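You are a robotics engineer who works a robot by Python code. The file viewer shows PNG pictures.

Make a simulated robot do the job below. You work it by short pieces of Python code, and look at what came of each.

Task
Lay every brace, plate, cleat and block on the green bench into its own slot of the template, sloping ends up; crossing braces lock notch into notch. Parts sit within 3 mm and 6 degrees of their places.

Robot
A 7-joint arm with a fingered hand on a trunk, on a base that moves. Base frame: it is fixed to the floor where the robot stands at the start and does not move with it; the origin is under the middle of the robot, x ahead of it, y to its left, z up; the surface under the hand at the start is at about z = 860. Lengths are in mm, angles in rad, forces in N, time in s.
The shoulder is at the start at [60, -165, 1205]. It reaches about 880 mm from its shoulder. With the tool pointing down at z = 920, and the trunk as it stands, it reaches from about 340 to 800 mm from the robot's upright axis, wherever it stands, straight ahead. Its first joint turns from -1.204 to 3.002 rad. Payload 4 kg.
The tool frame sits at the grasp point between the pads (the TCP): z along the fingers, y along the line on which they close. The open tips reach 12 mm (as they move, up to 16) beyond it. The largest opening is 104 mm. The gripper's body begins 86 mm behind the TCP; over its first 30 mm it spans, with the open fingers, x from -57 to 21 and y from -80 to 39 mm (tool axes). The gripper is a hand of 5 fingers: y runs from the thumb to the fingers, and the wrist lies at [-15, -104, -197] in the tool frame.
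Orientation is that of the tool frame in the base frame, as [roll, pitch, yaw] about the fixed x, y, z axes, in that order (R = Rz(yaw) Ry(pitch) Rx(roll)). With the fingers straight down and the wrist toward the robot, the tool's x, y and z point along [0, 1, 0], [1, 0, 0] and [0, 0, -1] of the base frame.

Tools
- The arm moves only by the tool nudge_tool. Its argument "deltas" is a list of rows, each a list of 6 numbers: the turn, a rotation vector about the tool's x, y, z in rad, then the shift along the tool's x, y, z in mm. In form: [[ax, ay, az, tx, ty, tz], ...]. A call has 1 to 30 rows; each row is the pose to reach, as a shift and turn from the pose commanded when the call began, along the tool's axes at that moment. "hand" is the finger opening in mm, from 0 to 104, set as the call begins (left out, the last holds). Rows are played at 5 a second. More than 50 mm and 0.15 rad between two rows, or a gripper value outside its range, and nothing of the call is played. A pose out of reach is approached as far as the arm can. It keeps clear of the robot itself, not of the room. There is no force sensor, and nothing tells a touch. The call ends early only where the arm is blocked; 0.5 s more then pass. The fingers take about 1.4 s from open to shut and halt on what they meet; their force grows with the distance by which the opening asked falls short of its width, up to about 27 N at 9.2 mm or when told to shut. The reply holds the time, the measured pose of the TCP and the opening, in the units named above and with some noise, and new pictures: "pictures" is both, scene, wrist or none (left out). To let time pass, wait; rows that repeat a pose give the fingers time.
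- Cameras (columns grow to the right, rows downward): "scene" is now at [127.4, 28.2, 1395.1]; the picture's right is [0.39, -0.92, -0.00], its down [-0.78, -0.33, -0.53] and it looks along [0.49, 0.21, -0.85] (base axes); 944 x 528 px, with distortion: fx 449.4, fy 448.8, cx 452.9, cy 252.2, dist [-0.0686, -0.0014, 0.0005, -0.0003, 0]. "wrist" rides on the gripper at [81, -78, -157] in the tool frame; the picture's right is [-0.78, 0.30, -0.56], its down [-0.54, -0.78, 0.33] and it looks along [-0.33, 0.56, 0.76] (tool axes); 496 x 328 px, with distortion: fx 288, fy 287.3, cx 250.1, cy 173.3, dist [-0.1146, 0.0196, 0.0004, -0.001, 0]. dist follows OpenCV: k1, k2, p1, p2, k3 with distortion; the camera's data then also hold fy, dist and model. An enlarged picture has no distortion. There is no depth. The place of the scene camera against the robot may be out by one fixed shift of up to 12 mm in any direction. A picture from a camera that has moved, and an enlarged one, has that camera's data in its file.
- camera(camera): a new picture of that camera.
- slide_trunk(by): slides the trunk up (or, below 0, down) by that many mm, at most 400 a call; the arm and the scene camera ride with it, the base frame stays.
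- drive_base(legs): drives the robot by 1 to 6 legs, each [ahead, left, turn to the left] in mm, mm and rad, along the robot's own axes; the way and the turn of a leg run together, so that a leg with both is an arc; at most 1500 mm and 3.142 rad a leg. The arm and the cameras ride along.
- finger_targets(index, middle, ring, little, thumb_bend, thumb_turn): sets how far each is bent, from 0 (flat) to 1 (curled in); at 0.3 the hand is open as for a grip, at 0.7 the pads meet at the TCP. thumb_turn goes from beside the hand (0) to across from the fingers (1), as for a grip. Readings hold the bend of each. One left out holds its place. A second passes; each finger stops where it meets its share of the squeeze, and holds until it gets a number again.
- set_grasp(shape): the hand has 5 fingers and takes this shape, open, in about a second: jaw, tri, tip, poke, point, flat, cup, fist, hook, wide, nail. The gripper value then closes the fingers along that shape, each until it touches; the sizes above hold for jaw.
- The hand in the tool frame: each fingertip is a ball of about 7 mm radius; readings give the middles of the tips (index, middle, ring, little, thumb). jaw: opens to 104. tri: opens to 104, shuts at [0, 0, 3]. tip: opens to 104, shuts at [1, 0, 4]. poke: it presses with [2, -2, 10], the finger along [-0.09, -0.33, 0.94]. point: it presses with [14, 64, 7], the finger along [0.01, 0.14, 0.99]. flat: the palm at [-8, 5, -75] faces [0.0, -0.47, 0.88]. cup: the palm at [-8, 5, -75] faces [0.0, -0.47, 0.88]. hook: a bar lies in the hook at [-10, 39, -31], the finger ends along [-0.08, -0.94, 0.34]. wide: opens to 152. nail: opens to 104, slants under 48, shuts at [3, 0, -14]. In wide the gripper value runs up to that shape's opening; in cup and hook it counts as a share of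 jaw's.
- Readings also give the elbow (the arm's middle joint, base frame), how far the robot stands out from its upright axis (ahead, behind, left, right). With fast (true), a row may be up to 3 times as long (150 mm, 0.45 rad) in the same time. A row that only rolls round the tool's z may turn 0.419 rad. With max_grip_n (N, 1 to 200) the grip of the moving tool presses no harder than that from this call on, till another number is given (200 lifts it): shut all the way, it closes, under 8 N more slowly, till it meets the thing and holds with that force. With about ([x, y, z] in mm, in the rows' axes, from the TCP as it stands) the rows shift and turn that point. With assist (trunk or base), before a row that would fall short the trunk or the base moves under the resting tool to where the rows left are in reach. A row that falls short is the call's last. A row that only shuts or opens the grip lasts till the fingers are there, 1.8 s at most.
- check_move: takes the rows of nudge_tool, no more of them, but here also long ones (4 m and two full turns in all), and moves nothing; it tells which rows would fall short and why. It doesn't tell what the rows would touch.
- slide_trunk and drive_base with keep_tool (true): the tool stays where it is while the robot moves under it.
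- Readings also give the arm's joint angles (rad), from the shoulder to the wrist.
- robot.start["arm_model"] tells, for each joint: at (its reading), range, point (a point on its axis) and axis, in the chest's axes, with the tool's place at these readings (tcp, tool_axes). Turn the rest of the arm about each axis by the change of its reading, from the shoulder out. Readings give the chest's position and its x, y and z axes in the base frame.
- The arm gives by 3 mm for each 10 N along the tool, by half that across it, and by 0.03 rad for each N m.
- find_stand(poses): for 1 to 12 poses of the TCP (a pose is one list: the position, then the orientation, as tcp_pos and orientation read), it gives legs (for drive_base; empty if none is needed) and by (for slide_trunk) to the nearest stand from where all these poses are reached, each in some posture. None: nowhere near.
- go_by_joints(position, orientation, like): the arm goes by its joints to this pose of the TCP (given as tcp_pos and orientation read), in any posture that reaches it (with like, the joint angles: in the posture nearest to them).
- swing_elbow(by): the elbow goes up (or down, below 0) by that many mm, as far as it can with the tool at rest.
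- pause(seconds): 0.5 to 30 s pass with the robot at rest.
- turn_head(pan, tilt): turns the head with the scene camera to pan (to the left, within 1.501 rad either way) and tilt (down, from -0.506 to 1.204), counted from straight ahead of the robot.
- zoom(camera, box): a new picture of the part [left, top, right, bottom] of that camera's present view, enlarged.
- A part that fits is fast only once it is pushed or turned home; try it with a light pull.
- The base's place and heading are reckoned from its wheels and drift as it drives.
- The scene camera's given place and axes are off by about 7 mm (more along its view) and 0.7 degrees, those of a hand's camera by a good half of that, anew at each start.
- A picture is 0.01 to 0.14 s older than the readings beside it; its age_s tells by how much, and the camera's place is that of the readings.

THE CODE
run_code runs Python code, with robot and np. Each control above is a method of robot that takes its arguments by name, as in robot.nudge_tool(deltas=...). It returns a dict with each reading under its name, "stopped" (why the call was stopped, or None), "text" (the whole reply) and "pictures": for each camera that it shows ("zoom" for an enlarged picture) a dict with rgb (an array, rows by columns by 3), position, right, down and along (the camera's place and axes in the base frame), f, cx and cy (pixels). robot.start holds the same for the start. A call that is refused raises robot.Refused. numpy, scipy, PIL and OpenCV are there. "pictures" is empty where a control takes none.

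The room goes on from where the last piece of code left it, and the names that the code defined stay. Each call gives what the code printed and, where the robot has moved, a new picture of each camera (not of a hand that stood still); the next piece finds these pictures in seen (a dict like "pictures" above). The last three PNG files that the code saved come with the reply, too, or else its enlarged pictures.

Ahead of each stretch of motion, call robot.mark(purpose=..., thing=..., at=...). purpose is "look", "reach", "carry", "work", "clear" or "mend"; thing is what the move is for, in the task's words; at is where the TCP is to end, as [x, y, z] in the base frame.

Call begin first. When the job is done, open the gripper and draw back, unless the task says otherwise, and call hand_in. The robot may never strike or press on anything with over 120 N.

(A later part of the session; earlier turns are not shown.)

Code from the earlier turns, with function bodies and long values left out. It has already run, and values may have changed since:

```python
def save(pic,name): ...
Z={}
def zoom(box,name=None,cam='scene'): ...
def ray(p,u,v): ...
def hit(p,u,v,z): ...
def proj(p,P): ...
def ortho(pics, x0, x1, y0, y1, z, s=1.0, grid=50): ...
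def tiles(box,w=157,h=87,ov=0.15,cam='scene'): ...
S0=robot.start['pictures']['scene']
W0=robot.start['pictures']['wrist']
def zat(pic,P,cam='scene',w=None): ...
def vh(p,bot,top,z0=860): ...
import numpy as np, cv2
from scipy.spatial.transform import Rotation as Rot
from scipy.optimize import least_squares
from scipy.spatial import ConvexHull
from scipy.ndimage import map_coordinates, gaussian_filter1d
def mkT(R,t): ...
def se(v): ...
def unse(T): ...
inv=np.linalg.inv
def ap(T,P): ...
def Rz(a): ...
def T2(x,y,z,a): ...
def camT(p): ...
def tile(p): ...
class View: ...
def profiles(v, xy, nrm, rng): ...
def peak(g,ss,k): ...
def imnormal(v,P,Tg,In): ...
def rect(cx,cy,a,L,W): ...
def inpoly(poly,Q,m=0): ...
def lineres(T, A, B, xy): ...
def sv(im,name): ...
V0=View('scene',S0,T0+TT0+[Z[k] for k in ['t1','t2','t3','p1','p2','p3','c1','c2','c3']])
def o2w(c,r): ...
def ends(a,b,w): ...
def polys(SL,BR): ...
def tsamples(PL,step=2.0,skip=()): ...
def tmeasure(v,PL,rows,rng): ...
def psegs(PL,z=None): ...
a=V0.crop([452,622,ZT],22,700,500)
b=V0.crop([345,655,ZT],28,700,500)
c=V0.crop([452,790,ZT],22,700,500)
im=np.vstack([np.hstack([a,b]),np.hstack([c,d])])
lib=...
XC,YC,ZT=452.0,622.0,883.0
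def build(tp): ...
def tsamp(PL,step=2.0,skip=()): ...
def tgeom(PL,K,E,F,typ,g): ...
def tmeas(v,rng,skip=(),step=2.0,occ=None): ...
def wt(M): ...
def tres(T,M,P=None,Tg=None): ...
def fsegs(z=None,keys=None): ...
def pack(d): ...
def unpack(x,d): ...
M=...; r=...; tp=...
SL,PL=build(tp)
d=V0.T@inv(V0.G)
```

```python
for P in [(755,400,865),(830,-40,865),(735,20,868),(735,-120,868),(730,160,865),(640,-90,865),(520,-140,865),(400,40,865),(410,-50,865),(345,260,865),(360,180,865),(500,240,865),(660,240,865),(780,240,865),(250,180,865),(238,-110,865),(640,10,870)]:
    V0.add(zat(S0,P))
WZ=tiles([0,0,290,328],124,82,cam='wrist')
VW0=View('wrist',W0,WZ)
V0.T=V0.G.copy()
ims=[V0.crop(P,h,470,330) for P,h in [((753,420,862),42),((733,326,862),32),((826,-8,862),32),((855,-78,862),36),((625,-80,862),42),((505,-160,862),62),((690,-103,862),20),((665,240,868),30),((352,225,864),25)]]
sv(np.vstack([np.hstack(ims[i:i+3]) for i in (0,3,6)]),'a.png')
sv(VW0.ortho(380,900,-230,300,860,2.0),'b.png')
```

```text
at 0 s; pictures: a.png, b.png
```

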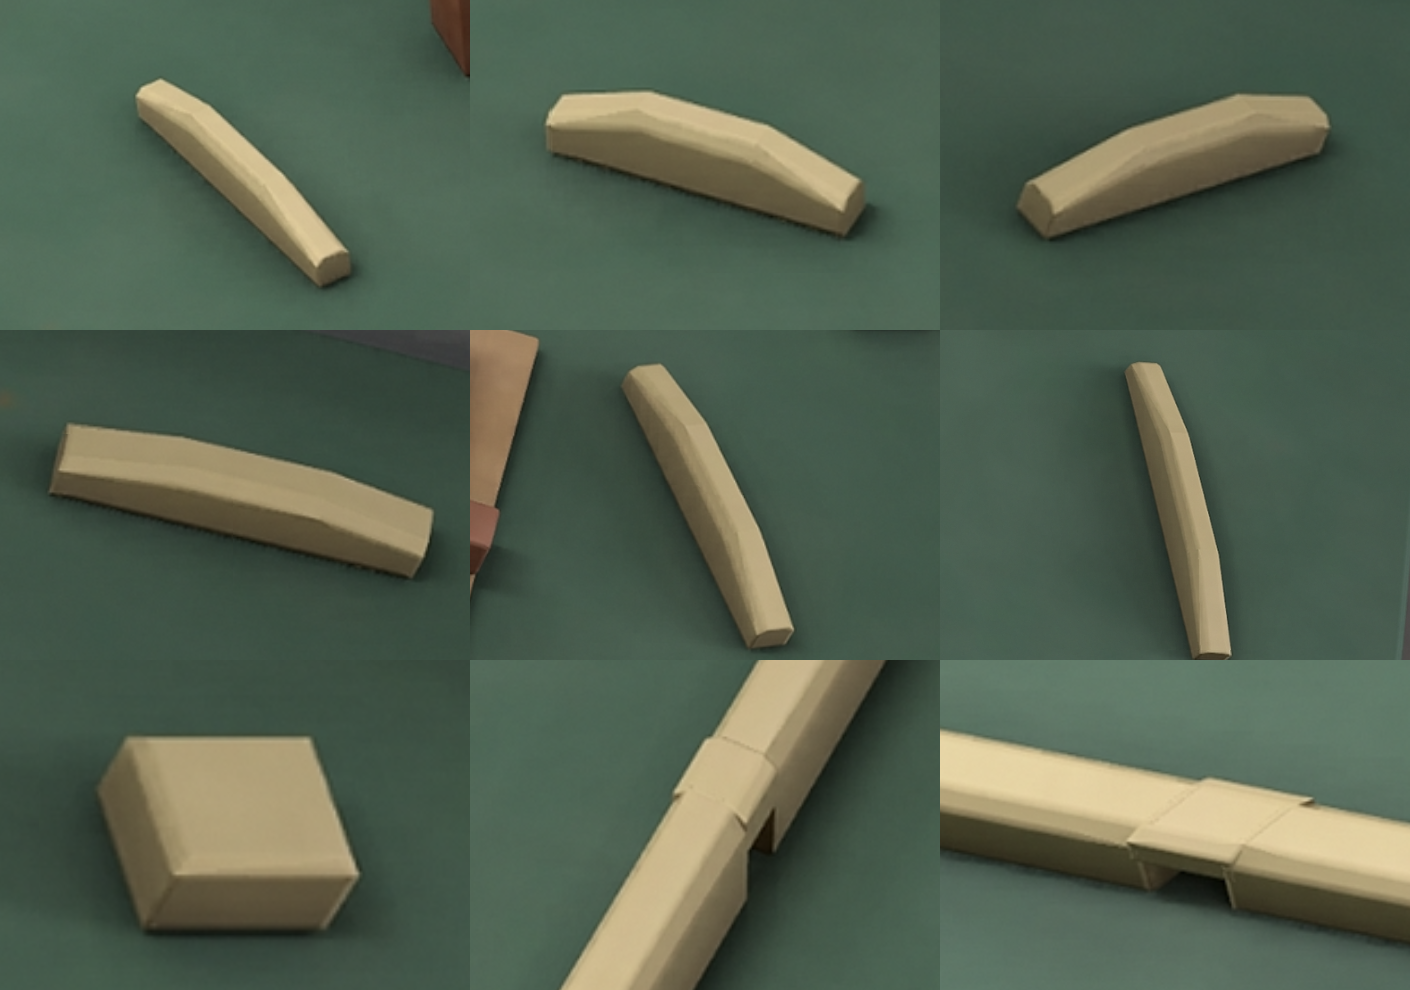

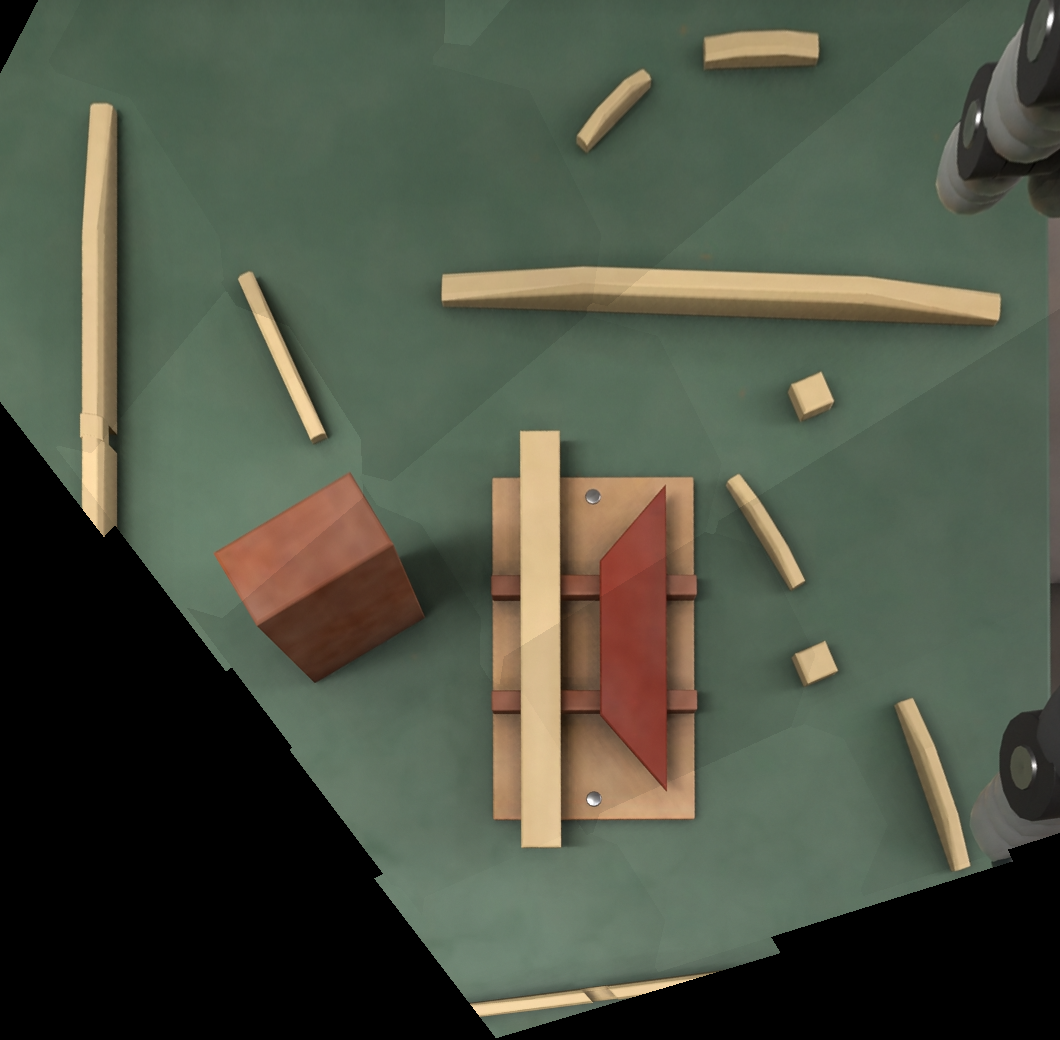

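```python
lib=r'''
_build0=build
WK=['XB','xb','shN','f1N','f2N','lN','c2','c3']
def build(tp):
    S,PL=_build0(tp)
    for k,d in zip(WK,tp['dw']):
        S[k][4]+=d;S[k][3]+=d;PL[k]=rect(*S[k])
    return S,PL
def verts(kind,s):
    if kind=='brace':
        L,W,h,he,ls,cw,chh=s;V=[]
        for x,H in [(-L/2,he),(-L/2+ls,h),(L/2-ls,h),(L/2,he)]:
            c=chh*H/h
            for sg in (-1,1):
                V+=[(x,sg*W/2,H-c),(x,sg*(W/2-cw*(H/h)),H)]
                if H==he: V.append((x,sg*W/2,0))
        return np.array(V)
    if kind=='box':
        L,W,h=s;return np.array([(a*L/2,b*W/2,z) for a in (-1,1) for b in (-1,1) for z in (0,h)])
    if kind=='trap':
        a,b,W,h=s;return np.array([(x,y,z) for x,y in [(-a,W/2),(-b,-W/2),(b,-W/2),(a,W/2)] for z in (0,h)])
def pverts(n,T=None):
    kind,s=SH[PT[n]];return ap(PO[n] if T is None else T,verts(kind,s))
def pmeas(v,n,rng,T=None,step=1.5,mode=None,occ=None,thr=4):
    Vw=pverts(n,T);xy,dep=v.n(Vw)
    E=dict(i=np.zeros(0,int),j=np.zeros(0,int),xy=np.zeros((0,2)),f=np.zeros(0),dep=np.zeros(0),ntot=0,P=np.zeros((0,3)),off=np.zeros(0))
    if dep.min()<20: return E
    hv=ConvexHull(xy).vertices;I=[];J=[];Q=[];N=[];Dp=[];PP=[]
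    for i,j in zip(hv,np.roll(hv,-1)):
        d=xy[j]-xy[i];Ln=np.linalg.norm(d);Lm=Ln*(dep[i]+dep[j])/2
        if Lm<1.8: continue
        k=int(min(max(2,(Lm-1.4)/step),60));fr=np.linspace(0.7,Lm-0.7,k)/Lm
        P=Vw[i]+(Vw[j]-Vw[i])*fr[:,None];q,dd=v.n(P);t=d/Ln
        I+=[i]*k;J+=[j]*k;Q+=list(q);N+=[[-t[1],t[0]]]*k;Dp+=list(dd);PP+=list(P)
    I,J,Q,N,Dp,PP=map(np.array,(I,J,Q,N,Dp,PP))
    out=np.zeros_like(Q);good=np.zeros(len(Q),bool);ff=np.ones(len(Q));off=np.zeros(len(Q))
    mode=mode or MODE.get(n,'rb')
    for idx,ss,pr,k,f in profiles(v,Q,N,rng/Dp):
        if mode=='rb': gr=gaussian_filter1d(pr[...,0]-0.8*pr[...,2],1.8,axis=1,order=1)*2
        elif mode=='red': gr=gaussian_filter1d(pr[...,0]-1.0*pr[...,1],1.8,axis=1,order=1)*2
        else: gr=np.linalg.norm(gaussian_filter1d(pr,1.8,axis=1,order=1),axis=2)*2/1.7
        s,st,ok,j=peak(gr,ss,k);r=np.arange(len(j));ic=pr[r,np.minimum(j+6,len(ss)-1)];oc=pr[r,np.maximum(j-6,0)]
        col=ic[:,0]>ic[:,2]+10
        if mode=='rb': col&=(oc[:,0]-oc[:,2])<0.45*(ic[:,0]-ic[:,2])
        out[idx]=Q[idx]+N[idx]*(s/f)[:,None];ff[idx]=f;good[idx]=ok&(st>thr)&col;off[idx]=s/f*Dp[idx]
    if occ is not None: good&=~occ(v,Q)
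    m=good
    return dict(i=I[m],j=J[m],xy=out[m],f=ff[m],dep=Dp[m],ntot=len(Q),P=PP[m],off=off[m])
def pres(Tc,Vw,M):
    if len(M['i'])==0: return np.zeros(0)
    return lineres(Tc,Vw[M['i']],Vw[M['j']],M['xy'])/np.sqrt((0.4/M['f'])**2+(0.1/M['dep'])**2)
def hsegs(v,n,T=None):
    Vw=pverts(n,T);xy,dep=v.n(Vw)
    if dep.min()<5: return []
    hv=ConvexHull(xy).vertices;return [(Vw[i],Vw[j]) for i,j in zip(hv,np.roll(hv,-1))]
def yaw(T): return np.arctan2(T[1,0],T[0,0])
def wrap(a): return (a+np.pi)%(2*np.pi)-np.pi
'''
open('lib3.py','w').write(lib);exec(lib)
tp=dict(X=[0.717,28.8,378.5,9.6],x=[0.49,7,189,7.6,791.3],tr=[476.9,267.5,12.5],pop=[454.5,194,18.5],neck=[420.5,62.5,33],tail=[861.1,70,17],
 sh=[63.9,518.7,54.5,11.8],f1=[103.7,658.1,-0.857,60.5,7.4],f2=[144.7,704.2,-0.857,45,7.4],l=[111.5,792,0.207,85.5,7.6],c=[721.1,752.2,830,15.5],br=[72,36,669.5,701],g=[5,0.8,0.8],dw=np.zeros(8))
V0.T=V0.G.copy()
for rng in [2.0,1.5,1.0,0.8]:
    SL,PL=build(tp);M=tmeas(V0,rng);x0=pack(tp);Tb=V0.T.copy()
    def res(x):
        t=unpack(x[6:],tp);S_,P_=build(t);P,Tg,In,_=tgeom(P_,M['K'],M['E'],M['F'],M['typ'],t['g']);T=Tb@se(x[:6])
        return np.r_[tres(T,M,P,Tg),(T[2,3]-V0.G[2,3])*1000,(x[6:]-x0)*0.5,(t['g']-[5,0.8,0.8])*1e4]
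    r=least_squares(res,np.r_[np.zeros(6),x0],loss='soft_l1',x_scale='jac');tp=unpack(r.x[6:],tp);V0.T=Tb@se(r.x[:6])
    print(len(M['xy']),M['ntot'],np.median(abs(r.fun)),r.fun.std())
SL,PL=build(tp)
for k,v in tp.items(): print(k,v.round(3))
d=V0.T@inv(V0.G);print(np.degrees(unse(d)[:3]),V0.T[:3,3]-V0.G[:3,3])
for i,k in enumerate(PL):
    print(k,[ (round(float(np.mean((r.fun[:len(M['K'])]/wt(M)*M['dep'])[(M['K']==i)&(M['E']==e)])),2) if ((M['K']==i)&(M['E']==e)).any() else None) for e in range(4)])
sv(V0.ortho(200,900,-230,470,860,2.0),'a.png')
```

```text
1942 1968 0.18834213261939217 0.36269294315865824
2012 2081 0.17504701591988678 0.46484967188250154
2018 2084 0.1729659800365092 0.3882597463058063
2013 2081 0.17386607206443 0.38761737383411765
X [  0.72  29.16 383.11   9.01]
x [  0.49   7.44 192.31   7.44 793.74]
tr [475.23 271.06  13.36]
pop [452.59 196.65  19.27]
neck [418.18  63.35  34.01]
tail [864.93  71.22  18.41]
sh [ 64.72 517.57  55.68  12.37]
f1 [104.82 658.65  -0.86  61.14   7.16]
f2 [146.38 705.5   -0.86  45.54   7.19]
l [111.16 794.35   0.21  85.5    8.47]
c [722.6  754.2  833.25  16.41]
br [ 73.36  36.43 669.99 702.16]
g [5.  0.8 0.8]
dw [ 2.38  0.    0.04  0.37  0.32  0.08 -0.04 -0.01]
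[ 0.24 -0.25  0.12] [-3.83 -8.1   0.  ]
XA [-0.01, 0.56, 0.01, 0.0]
XB [0.01, None, -0.01, -0.09]
xa [0.0, 0.0, 0.0, None]
xb [None, None, None, None]
tr [-0.0, -0.04, 0.0, 0.03]
pop [-0.0, 0.01, 0.0, -0.0]
neck [0.0, 0.01, 0.0, -0.0]
tail [0.0, 0.23, -0.0, -0.15]
shF [0.03, 0.0, -0.03, 0.01]
shN [0.03, -0.0, -0.02, -0.01]
f1F [None, None, None, None]
f1N [0.0, -0.0, 0.0, 0.0]
f2F [None, None, None, None]
f2N [0.0, -0.0, 0.0, 0.0]
lF [0.01, None, -0.01, None]
lN [-0.05, None, 0.01, None]
c1 [0.01, -0.01, 0.01, -0.02]
c2 [0.02, 0.01, -0.01, -0.01]
c3 [0.03, 0.06, -0.04, -0.05]
br [-0.01, -0.0, 0.01, 0.0]
at 0 s; pictures: a.png
```

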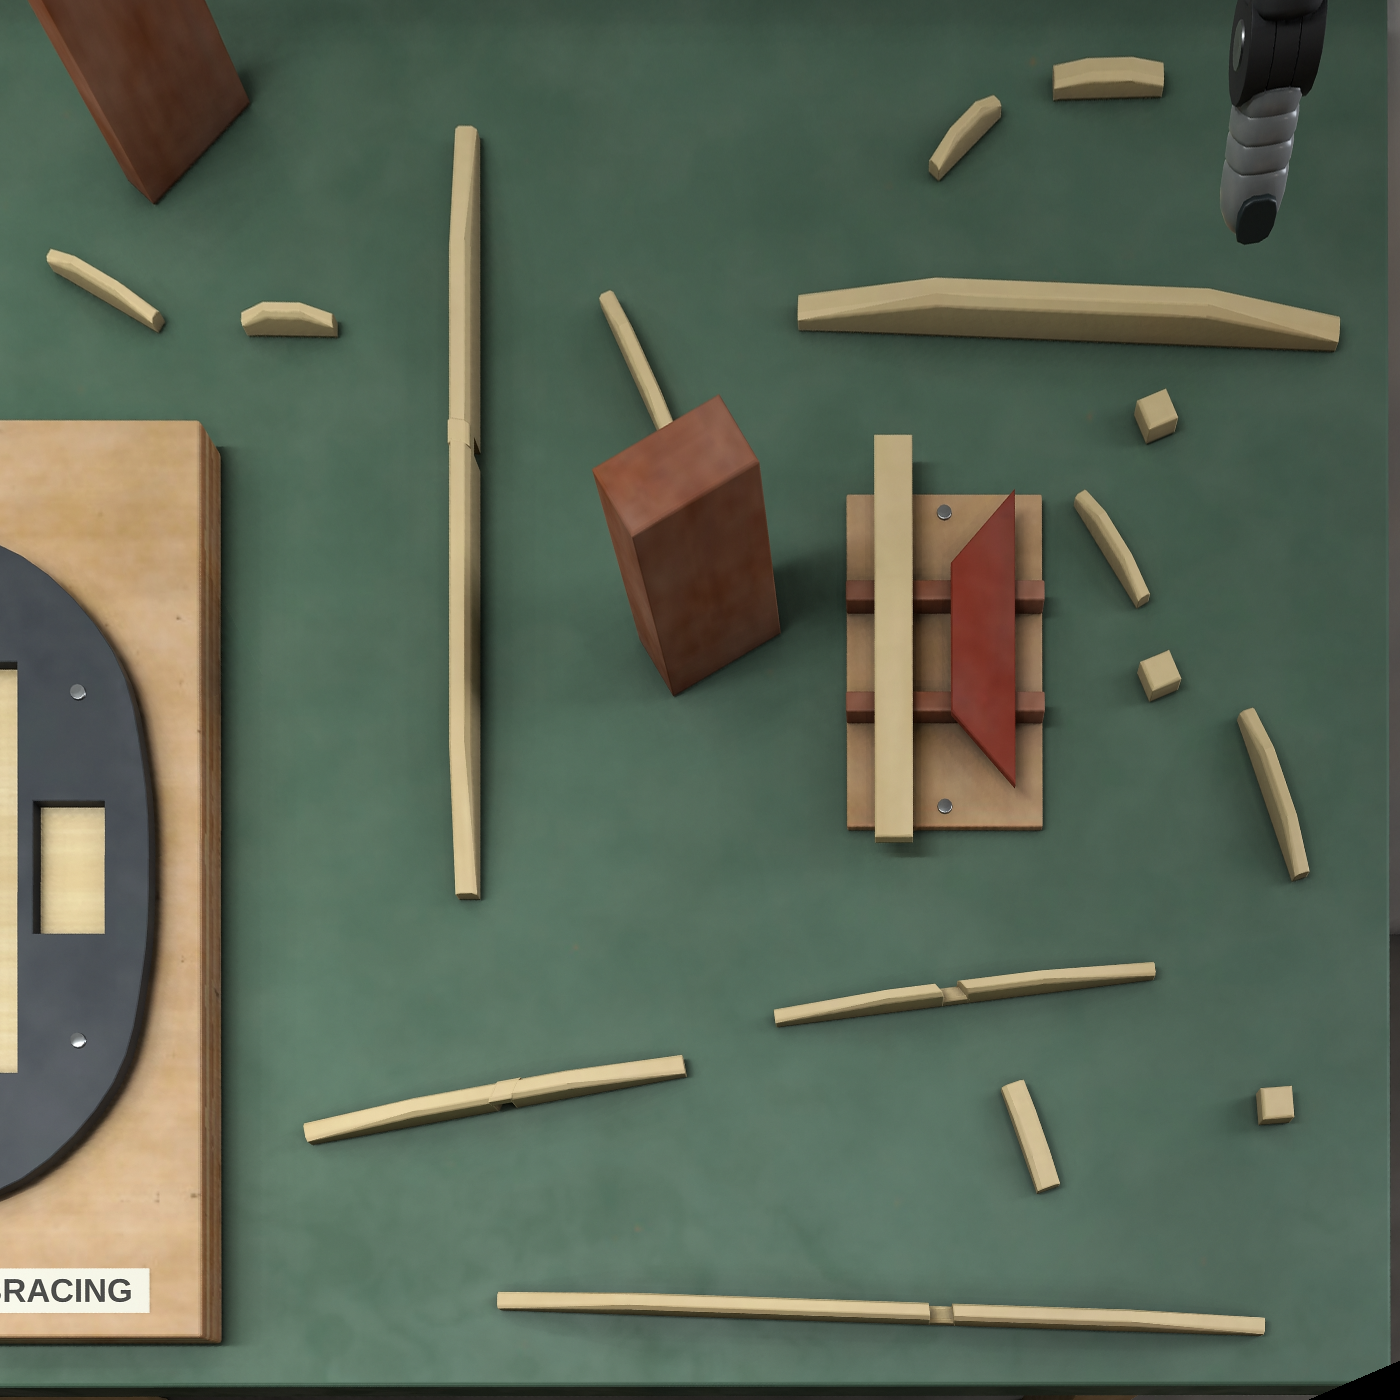

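```python
tp['dw']=np.array([2.2,2.0,0,0,0,0,0,0.]);tp['X'][2]=382;tp['x'][2]=191.3;SL,PL=build(tp)
ZB=860.0
def e2(a,b,z=None):
    a=np.array([900-a[1]/2,470-a[0]/2]);b=np.array([900-b[1]/2,470-b[0]/2]);c=(a+b)/2;d=b-a
    return T2(c[0],c[1],ZB if z is None else z,np.arctan2(d[1],d[0]))
PO=dict(XL=e2((1265,1328),(498,1303)),XU=e2((469,135),(468,898)),xl=e2((775,1021),(1155,972)),xu=e2((307,1136),(686,1068)),
 tr=e2((798,319),(1338,339)),f1a=e2((52,262),(161,326)),f1b=e2((1082,497),(1143,603)),f2a=e2((247,329),(338,330)),f2b=e2((935,175),(997,110)),
 sha=e2((1054,89),(1163,86)),shb=e2((1012,1086),(1048,1189)),la=e2((608,299),(680,456)),lb=e2((1245,714),(1300,878)),
 ca=T2(689.5,-107,ZB,0.45),cb=T2(560,-109,ZB,0.42),cc=T2(346.5,-167,ZB,0.05),
 neck=T2(580,114,ZB,np.radians(-59.5)),tail=T2(830,372,ZB,np.radians(-43.5)),pop=T2(571,23,ZB+10,0),br=T2(570,-20,ZB+10,np.pi))
PT=dict(XL='XL',XU='XU',xl='xl',xu='xu',tr='tr',f1a='f1',f1b='f1',f2a='f2',f2b='f2',sha='sh',shb='sh',la='l',lb='l',ca='c',cb='c',cc='c',neck='neck',tail='tail',pop='pop',br='br')
SH=dict(XL=['brace',[381,8,14,5,70,1.8,3]],XU=['brace',[381,10,14,5,70,1.8,3]],xl=['brace',[190,6,11,4,55,1.5,3]],xu=['brace',[190,8,11,4,55,1.5,3]],tr=['brace',[270,12,16,5,65,2,3]],
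 f1=['brace',[60,6,9,4.5,18,1.3,3]],f2=['brace',[44,6,9,4.5,13,1.3,3]],sh=['brace',[54,11,7,4,16,2,2]],l=['brace',[85,7,10,4,25,1.5,3]],c=['box',[15,15,7]],
 neck=['box',[62,33,84]],tail=['box',[70,17,94]],pop=['box',[195,18,4]],br=['trap',[72,36,31,3]])
MODE=dict(pop='any',br='red')
VW0.T=VW0.G.copy()
def showparts(v,names,cols=5,W=280,H=200,M=None):
    ims=[]
    for n in names:
        Vw=pverts(n);c=Vw.mean(0);half=np.linalg.norm(Vw-c,axis=1).max()*1.35+3
        im=v.crop(c,half,W,H,segs=[(hsegs(v,n),(0,255,255))],pts=[] if M is None or n not in M else [(M[n]['xy'],(255,0,0))] if len(M[n]['xy']) else [])
        cv2.putText(im,n,(3,14),0,0.5,(255,255,0),1);ims.append(im)
    while len(ims)%cols: ims.append(np.zeros_like(ims[0]))
    return np.vstack([np.hstack(ims[i:i+cols]) for i in range(0,len(ims),cols)])
for rng in [5,3,2]:
    for n in PO:
        M=pmeas(V0,n,rng);T0_=PO[n].copy()
        def res(x): return np.r_[pres(V0.T,pverts(n,T0_@T2(x[0],x[1],0,x[2])),M),x*[.1,.1,10]]
        r=least_squares(res,np.zeros(3),loss='soft_l1',f_scale=3,x_scale=[1,1,.02]);PO[n]=T0_@T2(r.x[0],r.x[1],0,r.x[2])
sv(showparts(V0,list(PO)),'a.png');sv(showparts(VW0,list(PO)),'b.png')
```

```text
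at 0 s; pictures: a.png, b.png
```

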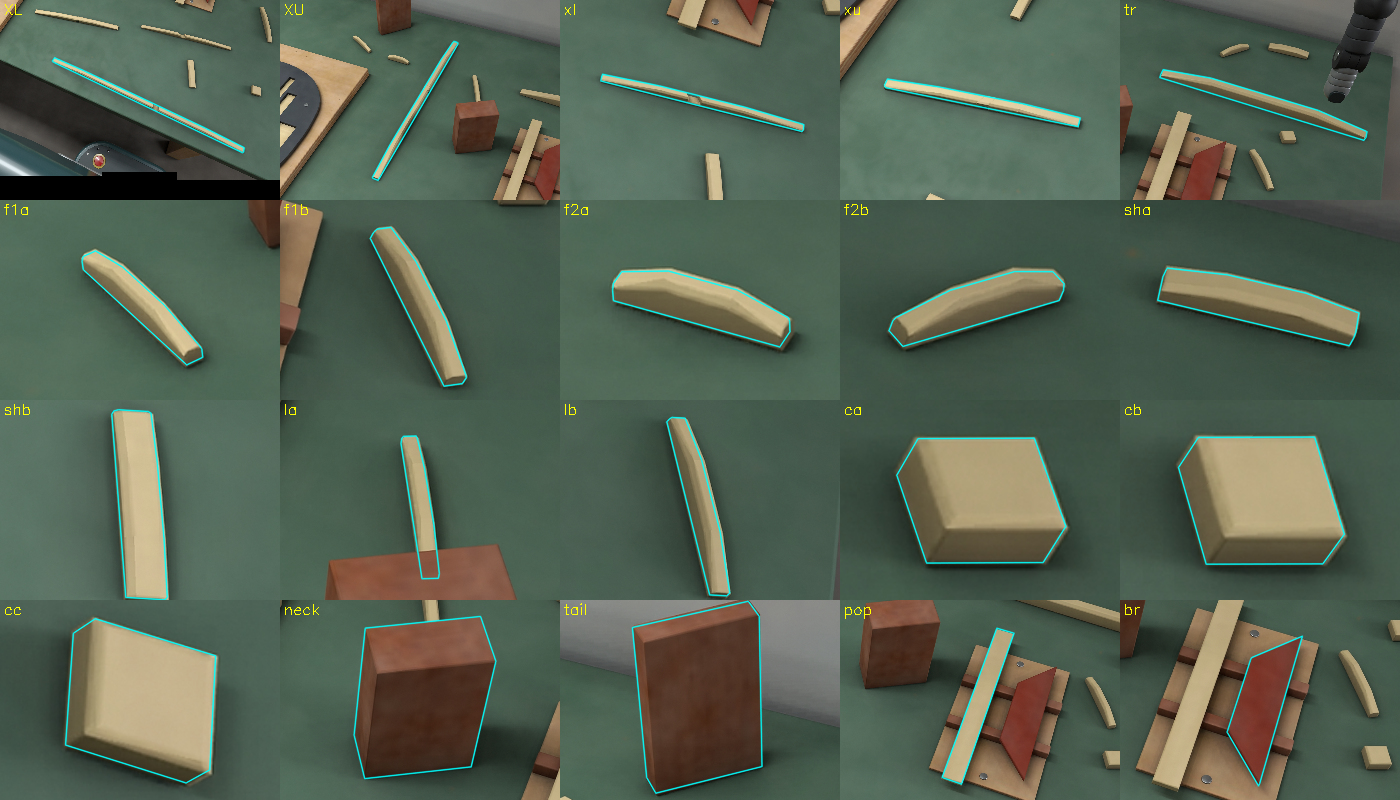

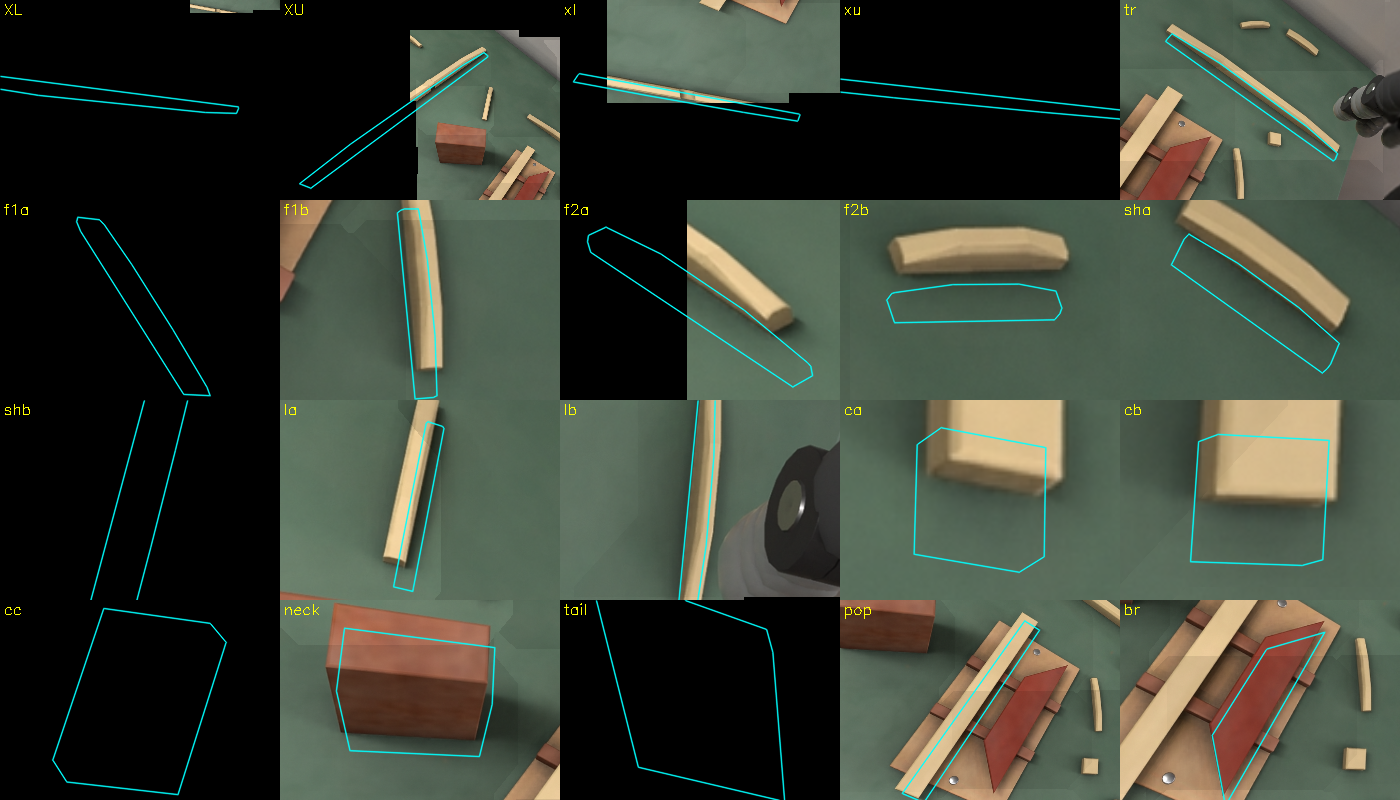

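```python
lib=r'''
def locate(v,names=(),rngs=(8,5,3,1.5,1.0),tmpl=True,skip=(),prior=(0.02,15),occ=None,verbose=False,T0=None):
    Tp=v.T.copy() if T0 is None else T0
    for rng in rngs:
        MT=tmeas(v,rng,skip,step=3.0,occ=occ) if tmpl else None
        if MT is not None and len(MT['xy'])<5: MT=None
        MP={n:pmeas(v,n,rng,step=2.5,occ=occ) for n in names};VP={n:pverts(n) for n in names}
        Tb=v.T.copy()
        def res(x):
            T=Tb@se(x);r=[pres(T,VP[n],MP[n]) for n in names]
            if MT is not None: r.append(tres(T,MT))
            return np.concatenate(r+[np.zeros(0)])
        def full(x):
            d=unse(inv(Tp)@Tb@se(x));return np.r_[res(x),d[:3]/prior[0],d[3:]/prior[1]]
        r=least_squares(full,np.zeros(6),loss='cauchy',f_scale=max(1.5,rng*2.5) if rng>1.2 else 1.2,x_scale=[.002]*3+[1]*3)
        v.T=Tb@se(r.x);rr=res(r.x)
        if verbose: print(rng,len(rr),np.median(abs(rr)).round(2) if len(rr) else None,(abs(rr)<2).mean().round(2) if len(rr) else None)
    v.MT,v.MP=MT,MP;v.q=(len(rr),round(float(np.median(abs(rr))),2) if len(rr) else None,round(float((abs(rr)<2).mean()),2) if len(rr) else None)
    return v.q
'''
open('lib4.py','w').write(lib);exec(lib)
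VW0.T=T2(-10,1,0,0)@VW0.G
vis=['XU','xl','tr','f1b','f2a','f2b','sha','la','lb','ca','cb','neck','pop','br']
print(locate(VW0,vis,tmpl=False,verbose=True,rngs=(6,4,3,2)))
SH0={k:np.array(v[1],float) for k,v in SH.items()}
names=list(PO)
for rng in [2,1.2,0.8]:
    MS={n:pmeas(V0,n,rng) for n in names};MW={n:pmeas(VW0,n,rng) for n in vis}
    sh={k:np.array(v[1],float) for k,v in SH.items()};s0=pack(sh);Tb=VW0.T.copy();P0={n:PO[n].copy() for n in names}
    def dec(x):
        t=unpack(x[7+3*len(names):],sh)
        Pn={n:P0[n]@T2(x[7+3*i],x[8+3*i],x[6] if n in('pop','br') else 0,x[9+3*i]) for i,n in enumerate(names)}
        return Tb@se(x[:6]),Pn,t
    def res(x):
        Tw,Pn,t=dec(x);r=[]
        for n in names:
            Vw=ap(Pn[n],verts(SH[PT[n]][0],t[PT[n]]));r.append(pres(V0.T,Vw,MS[n]))
            if n in MW: r.append(pres(Tw,Vw,MW[n]))
        r.append((x[7+3*len(names):]-pack(SH0))/np.maximum(pack(SH0)*0.03,0.4));r.append(x[6:7+3*len(names)]*0.1)
        return np.concatenate(r)
    r=least_squares(res,np.r_[np.zeros(7+3*len(names)),s0],loss='soft_l1',x_scale='jac',max_nfev=15)
    VW0.T,Pn,t=dec(r.x);PO.update(Pn)
    for k in SH: SH[k][1]=t[k]
    print(rng,len(r.fun),np.median(abs(r.fun)))
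for k in SH: print(k,SH[k][1])
for n in names: print(n,PO[n][:3,3],np.degrees(yaw(PO[n])).round(1))
d=VW0.T@inv(VW0.G);print(np.degrees(unse(d)[:3]),VW0.T[:3,3]-VW0.G[:3,3])
sv(showparts(V0,list(PO)),'a.png');sv(showparts(VW0,vis),'b.png')
```

```text
6 531 3.2 0.44
4 884 1.69 0.6
3 962 1.64 0.58
2 977 1.7 0.58
(977, 1.7, 0.58)
2 3769 0.20389759493048984
1.2 3917 0.16023789419998852
0.8 3922 0.1655850334535927
XL [380.66   8.21  14.41   4.78  69.09   1.8    2.77]
XU [379.66  10.75  14.55   5.11  68.83   1.8    2.79]
xl [189.93   5.96  11.23   5.61  56.61   1.5    0.4 ]
xu [191.15   7.43  11.05   3.84  57.27   1.59   2.96]
tr [268.92  13.01  15.2    4.15  68.07   2.44   3.31]
f1 [60.41  6.85  9.98  4.94 18.25  1.49  2.27]
f2 [45.03  6.7   9.52  4.68 13.34  0.95  3.  ]
sh [54.07 11.83  7.09  4.32 15.97  1.46  1.37]
l [85.48  7.83 11.6   4.87 25.33  1.44  2.29]
c [15.46 15.6   6.67]
neck [62.52 33.16 83.73]
tail [70.04 17.63 95.86]
pop [191.56  18.48   4.8 ]
br [71.53 35.79 30.99  3.11]
XL [242.61  29.36 860.  ] 88.1
XU [640.27 235.18 860.  ] -180.0
xl [401.28 -12.02 860.  ] -82.8
xu [350.55 221.7  860.  ] -79.7
tr [736.38 -63.68 860.  ] -92.3
f1a [752.03 415.39 860.  ] -120.5
f1b [623.33 -85.49 860.  ] -148.5
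f2a [735.38 323.8  860.  ] -90.9
f2b [827.9  -12.49 860.  ] -44.2
sha [856.89 -83.66 860.  ] -88.4
shb [331.58 -44.72 860.  ] -160.7
la [708.85 148.23 860.  ] -155.7
lb [ 500.99 -165.87  860.  ] -161.2
ca [ 688.32 -107.19  860.  ] 22.8
cb [ 559.35 -108.75  860.  ] 23.0
cc [ 345.9  -166.36  860.  ] 4.4
neck [582.06 114.8  860.  ] -59.4
tail [829.33 375.29 860.  ] -43.4
pop [569.16  23.1  872.08] 0.1
br [568.82 -20.41 872.08] -179.9
[ 0.22 -0.07 -0.1 ] [ -4.38  -7.42 -12.02]
at 0 s; pictures: a.png, b.png
```

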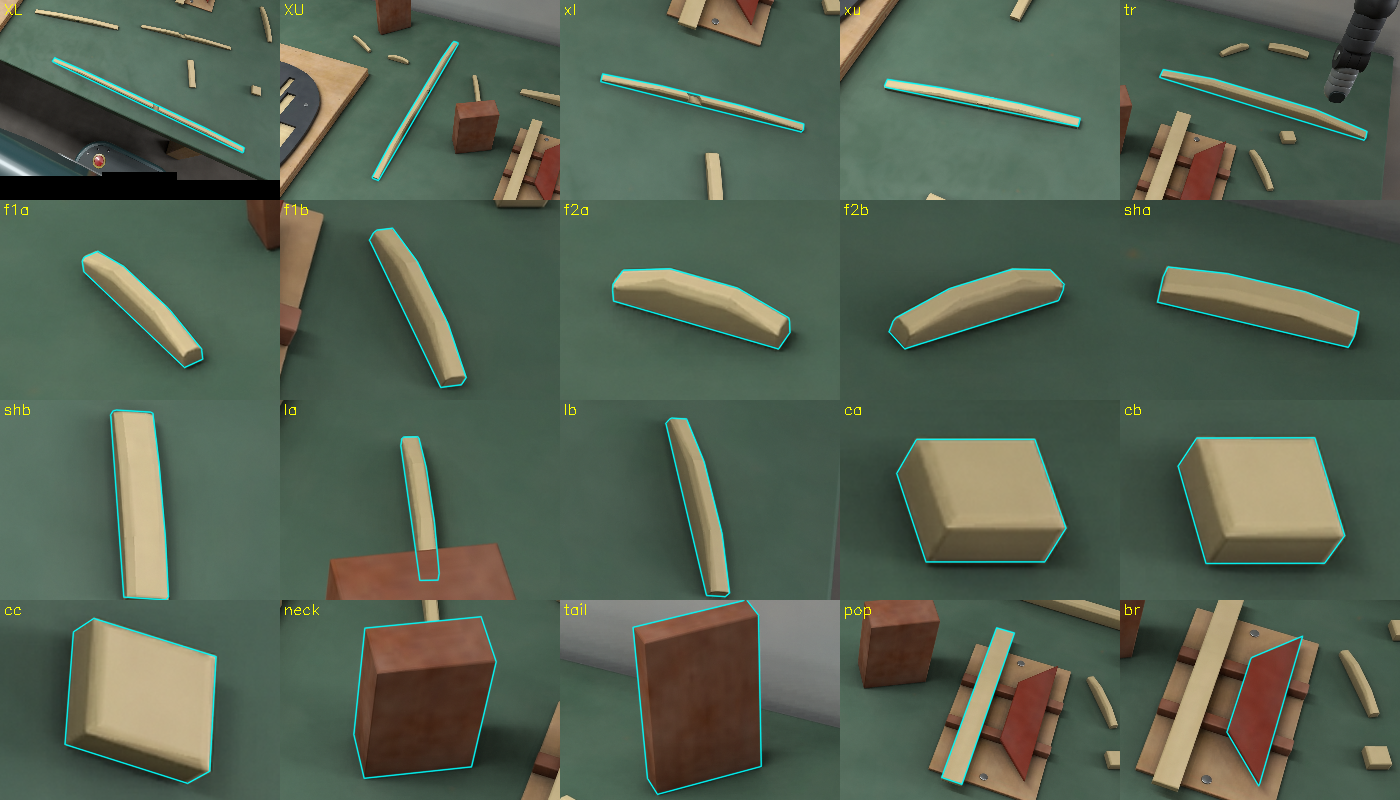

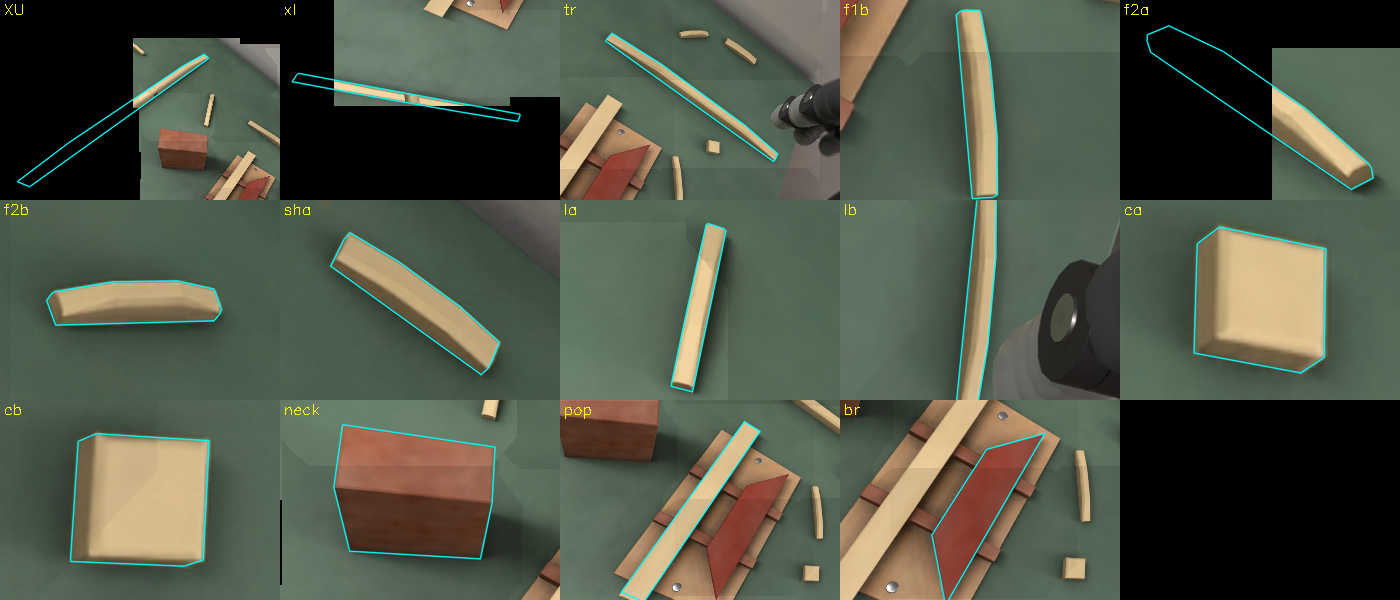

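```python
for uv in [(560,478),(512,450)]: print('leg foot',hit(Z['f'],*uv,0))
for uv in [(208,348),(217,337),(128,312)]: print('left leg',hit(S0,*uv,0))
for uv in [(130,478),(175,418),(235,400),(300,415),(490,515)]: print('base',hit(Z['f'],*uv,250),hit(Z['f'],*uv,400))
lib=r'''
AM=robot.start['arm_model'];Q0=np.array(AM['at']);QR=np.array(AM['range']);AP=np.array(AM['point'],float);AX=np.array(AM['axis'],float);AX/=np.linalg.norm(AX,axis=1,keepdims=True)
_u,_,_v=np.linalg.svd(np.array(AM['tool_axes'],float).T);TOOL0=mkT(_u@_v,AM['tcp'])
def rod(a,t):
    K=np.array([[0,-a[2],a[1]],[a[2],0,-a[0]],[-a[1],a[0],0]]);return np.eye(3)+np.sin(t)*K+(1-np.cos(t))*K@K
def fk(q,jac=False):
    R=np.eye(3);t=np.zeros(3);ps=[];axs=[]
    for i in range(7):
        ps.append(R@AP[i]+t);axs.append(R@AX[i]);Ri=rod(AX[i],q[i]-Q0[i]);t=t+R@(AP[i]-Ri@AP[i]);R=R@Ri
    T=mkT(R,t)@TOOL0
    if not jac: return T,np.array(ps)
    J=np.zeros((6,7))
    for i in range(7): J[:3,i]=axs[i];J[3:,i]=np.cross(axs[i],T[:3,3]-ps[i])/300
    return T,np.array(ps),J
QM=QR.mean(1);QH=(QR[:,1]-QR[:,0])/2
def ik(Tt,q,it=60):
    q=np.array(q,float)
    for k in range(it):
        T,ps,J=fk(q,True);e=np.r_[Rot.from_matrix(Tt[:3,:3]@T[:3,:3].T).as_rotvec(),(Tt[:3,3]-T[:3,3])/300]
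        Jp=J.T@inv(J@J.T+1e-3*np.eye(6));u=(q-QM)/QH;g=-u**5/QH
        dq=Jp@e+(np.eye(7)-Jp@J)@g*(0.6 if k<it-6 else 0);n=np.abs(dq).max()
        q=np.clip(q+dq*min(1,0.3/max(n,1e-9)),QR[:,0],QR[:,1])
    T,ps=fk(q);err=np.linalg.norm(T[:3,3]-Tt[:3,3])+300*np.linalg.norm(Rot.from_matrix(Tt[:3,:3]@T[:3,:3].T).as_rotvec())
    return q,err,np.minimum(q-QR[:,0],QR[:,1]-q).min(),ps[3]
RD=np.array([[0,1,0],[1,0,0],[0,0,-1.]]).T
def down(x,y,z,phi): return mkT(Rz(phi)@RD,[x,y,z])
def phiof(T): return np.arctan2(T[1,1],T[0,1])
def toolT(r): return mkT(Rot.from_euler('xyz',r['orientation']).as_matrix(),r['tcp_pos'])
def baseT(r): b=r['robot x, y, heading'];return T2(b[0],b[1],0,b[2])
def chestT(r):
    u,_,vt=np.linalg.svd(np.array(r['chest axes'],float).T);return mkT(u@vt,r['chest position'])
'''
open('lib5.py','w').write(lib);exec(lib)
for ph in [-90,-60,-30,0,45,90,120,150]:
    print('phi',ph)
    for x in [700,600,500,400,300]:
        row=[]
        for y in [300,150,0,-150,-300,-450]:
            q=Q0.copy()
            for a in np.linspace(0,1,4)[1:]: q,err,m,el=ik(down(518+(x-518)*a,-60+(y+60)*a,-58-270*a,np.radians(ph*a)),q,12 if a<1 else 30)
            row.append('%.2f/%4d'%(m,el[2]) if err<1 else '   --    ')
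        print('  ',x,' '.join(row))
```

```text
leg foot [ 266.6  -194.14    0.  ]
leg foot [ 271.5  -139.97    0.  ]
left leg [275.37 976.08   0.  ]
left leg [319.38 972.44   0.  ]
left leg [ 261.9  1333.22    0.  ]
base [ 97.05 187.21 250.  ] [101.02 166.38 400.  ]
base [153.18 171.91 250.  ] [149.8  153.08 400.  ]
base [186.71 129.02 250.  ] [178.94 115.81 400.  ]
base [198.42  71.05 250.  ] [189.12  65.43 400.  ]
base [ 192.3  -107.22  250.  ] [183.8  -89.48 400.  ]
phi -90
   700    --        --        --     0.40/ -53 0.51/ -46    --    
   600    --        --     0.27/ -19 0.36/   1 0.41/  -9 0.54/ -27
   500    --     0.05/ -31 0.32/  22 0.35/  28 0.33/   1 0.44/ -24
   400    --     0.09/  -5 0.37/  41 0.35/  40 0.24/  -4 0.38/ -23
   300    --     0.05/  -6 0.40/  39 0.15/  40 0.07/ -23 0.26/  14
phi -60
   700    --        --     0.29/ -49 0.60/ -30 0.70/ -34 0.73/ -46
   600    --     0.05/ -50 0.43/  -4 0.49/  -3 0.58/ -24 0.57/ -38
   500    --     0.15/ -12 0.41/  29 0.41/  14 0.46/ -27 0.47/ -35
   400    --     0.13/   8 0.40/  51 0.27/  27 0.23/ -35 0.39/  -5
   300    --     0.04/   5 0.30/  50    --        --     0.20/  52
phi -30
   700    --        --     0.53/ -35 0.63/ -34 0.64/ -43 0.66/ -50
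   600    --     0.26/ -33 0.62/ -10 0.51/ -29 0.48/ -46 0.64/ -45
   500    --     0.29/  -5 0.51/  13 0.41/ -29 0.35/ -47 0.52/ -27
   400    --     0.22/  13 0.34/  40 0.13/ -33 0.17/ -31 0.39/  22
   300    --     0.09/  12 0.13/  51    --        --     0.22/  50
phi 0
   700    --     0.26/ -54 0.68/ -41 0.72/ -44 0.37/ -46    --    
   600    --     0.43/ -34 0.50/ -38 0.49/ -54 0.63/ -47 0.01/ -46
   500 0.04/ -54 0.46/ -16 0.39/ -36 0.33/ -66 0.53/ -42 0.17/ -19
   400 0.02/ -51 0.38/   2 0.22/ -25 0.10/ -75 0.23/  -3 0.36/  51
   300    --     0.21/   7    --        --     0.01/  32 0.39/ 103
phi 45
   700    --        --        --        --        --        --    
   600 0.13/ -64 0.42/ -37 0.19/ -32    --        --        --    
   500 0.25/ -55 0.60/ -46 0.54/ -47 0.00/ -36    --        --    
   400 0.26/ -61 0.39/ -67 0.26/ -85 0.20/ -42    --        --    
   300 0.18/ -74 0.25/ -70    --        --        --        --    
phi 90
   700    --        --        --        --        --        --    
   600    --        --        --        --        --        --    
   500    --        --        --        --        --        --    
   400    --        --        --        --        --        --    
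   300 0.28/ -35 0.39/  -9 0.02/  32    --        --        --    
phi 120
   700    --        --        --        --        --        --    
   600    --        --        --        --        --        --    
   500    --        --        --        --        --        --    
   400    --        --        --        --        --        --    
   300    --        --        --        --        --        --    
phi 150
   700    --        --        --        --        --        --    
   600    --        --        --        --        --        --    
   500    --        --        --        --        --        --    
   400    --        --        --        --        --        --    
   300    --        --        --        --        --        --
at 0 s; pictures: none, as the robot has not moved
```

```python
rs=[robot.camera(camera='wrist') for i in range(4)]
print(rs[0].keys());print(rs[0]['text'])
for r in rs: print(r.get('tcp_pos'),r.get('orientation'),r['pictures']['wrist']['position'],r['pictures']['wrist']['along'])
CMD=toolT(robot.start)
def rowof(T,C=None): return [float(a) for a in unse(inv(CMD if C is None else C)@T)]
for x,y,ph in [(450,100,90),(450,0,60),(450,150,60),(500,-150,-90),(400,200,75)]:
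    r=robot.check_move(deltas=[rowof(down(x,y,1000,np.radians(ph))),rowof(down(x,y,870,np.radians(ph)))]);print(x,y,ph,r['text'])
print(r.keys())
rg=np.random.default_rng(0)
for zc in [-335,-450,-540]:
  for ph in [45,60,90]:
    print('z',zc,'phi',ph)
    for x in [600,500,400,300]:
        row=[]
        for y in [300,150,0,-150]:
            best=-1
            for s_ in range(4):
                q,err,m,el=ik(down(x,y,zc,np.radians(ph)),Q0+rg.normal(size=7)*0.5,40)
                if err<1 and m>best: best=m;e=el
            row.append('%.2f/%4d'%(best,e[2]) if best>=0 else '   --    ')
        print('  ',x,' '.join(row))
```

```text
dict_keys(['stopped', 'text', 'taken', 'pictures'])
taken
None None [ 441.    21.7 1302.7] [ 0.56 -0.33 -0.76]
None None [ 441.    21.7 1302.7] [ 0.56 -0.33 -0.76]
None None [ 441.    21.7 1302.7] [ 0.56 -0.33 -0.76]
None None [ 441.    21.7 1302.7] [ 0.56 -0.33 -0.76]
450 100 90 would fall short: row 1, 2 (row 1: joint 7 at its end (1 is at the shoulder); short by 50.0 mm and 0.332 rad; another posture of the arm reaches the last pose; with assist the robot looks for a place from which the rows are in reach)
fingertips at the last pose, as now bent (base frame): [[444.0, 159.0, 866.0], [461.0, 160.0, 865.0], [478.0, 160.0, 869.0], [493.0, 158.0, 888.0], [450.0, 42.0, 867.0]]
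450 0 60 every row is in reach
fingertips at the last pose, as now bent (base frame): [[473.0, 54.0, 866.0], [489.0, 46.0, 865.0], [503.0, 38.0, 869.0], [515.0, 29.0, 888.0], [420.0, -50.0, 867.0]]
450 150 60 every row is in reach
fingertips at the last pose, as now bent (base frame): [[473.0, 204.0, 866.0], [489.0, 196.0, 865.0], [503.0, 188.0, 869.0], [515.0, 179.0, 888.0], [420.0, 100.0, 867.0]]
500 -150 -90 every row is in reach
fingertips at the last pose, as now bent (base frame): [[506.0, -207.0, 867.0], [489.0, -208.0, 866.0], [472.0, -208.0, 870.0], [457.0, -206.0, 889.0], [500.0, -90.0, 868.0]]
400 200 75 every row is in reach
fingertips at the last pose, as now bent (base frame): [[409.0, 258.0, 866.0], [426.0, 255.0, 865.0], [442.0, 250.0, 869.0], [456.0, 245.0, 888.0], [384.0, 144.0, 867.0]]
dict_keys(['stopped', 'text', 'every row is in reach', 'fingertips at the last pose, as now bent (base frame)', 'pictures'])
z -335 phi 45
   600 0.12/ -68 0.43/ -35 0.21/ -23    --    
   500 0.25/ -61 0.59/ -48 0.57/ -41 0.03/ -26
   400 0.26/ -73 0.37/ -65 0.27/ -82 0.23/ -38
   300 0.18/ -83 0.22/ -79    --        --    
z -335 phi 60
   600    --        --        --        --    
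   500 0.27/ -54 0.44/ -21 0.22/  36    --    
   400 0.30/ -63 0.52/ -58 0.33/ -59    --    
   300 0.25/ -89 0.28/ -97 0.04/-111    --    
z -335 phi 90
   600    --     0.46/-123    --        --    
   500    --        --        --        --    
   400    --        --        --        --    
   300 0.28/ -44 0.40/  -1 0.10/  40 0.21/ -49
z -450 phi 45
   600    --     0.39/-104 0.27/ -68    --    
   500 0.19/-136 0.37/-128 0.42/-119 0.23/ -56
   400 0.24/-155 0.12/-161 0.15/-175 0.36/ -92
   300 0.10/-175    --        --     0.10/-111
z -450 phi 60
   600    --        --        --        --    
   500 0.20/-126 0.48/ -90 0.34/ -48    --    
   400 0.28/-149 0.29/-150 0.36/-121 0.18/ -23
   300 0.16/-180 0.03/-209 0.10/-185 0.16/ -67
z -450 phi 90
   600    --        --        --        --    
   500    --        --        --        --    
   400    --     0.08/   0    --     0.74/-101
   300 0.25/-121 0.39/-100 0.22/ -54    --    
z -540 phi 45
   600    --     0.09/-166    --     0.02/ -81
   500 0.07/-185 0.27/-186 0.32/-176 0.43/-107
   400 0.11/-206    --     0.03/-223 0.26/-154
   300    --        --        --     0.04/-173
z -540 phi 60
   600    --        --        --        --    
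   500    --     0.43/-144 0.33/-107 0.07/ -67
   400 0.22/-200 0.18/-205 0.25/-175 0.30/ -96
   300 0.02/-231    --        --     0.17/-130
z -540 phi 90
   600    --        --        --     0.09/-176
   500    --        --        --        --    
   400    --     0.05/ -81 0.02/ -67    --    
   300 0.27/-304 0.32/-161 0.20/-121    --
at 0 s; pictures: scene, wrist
```

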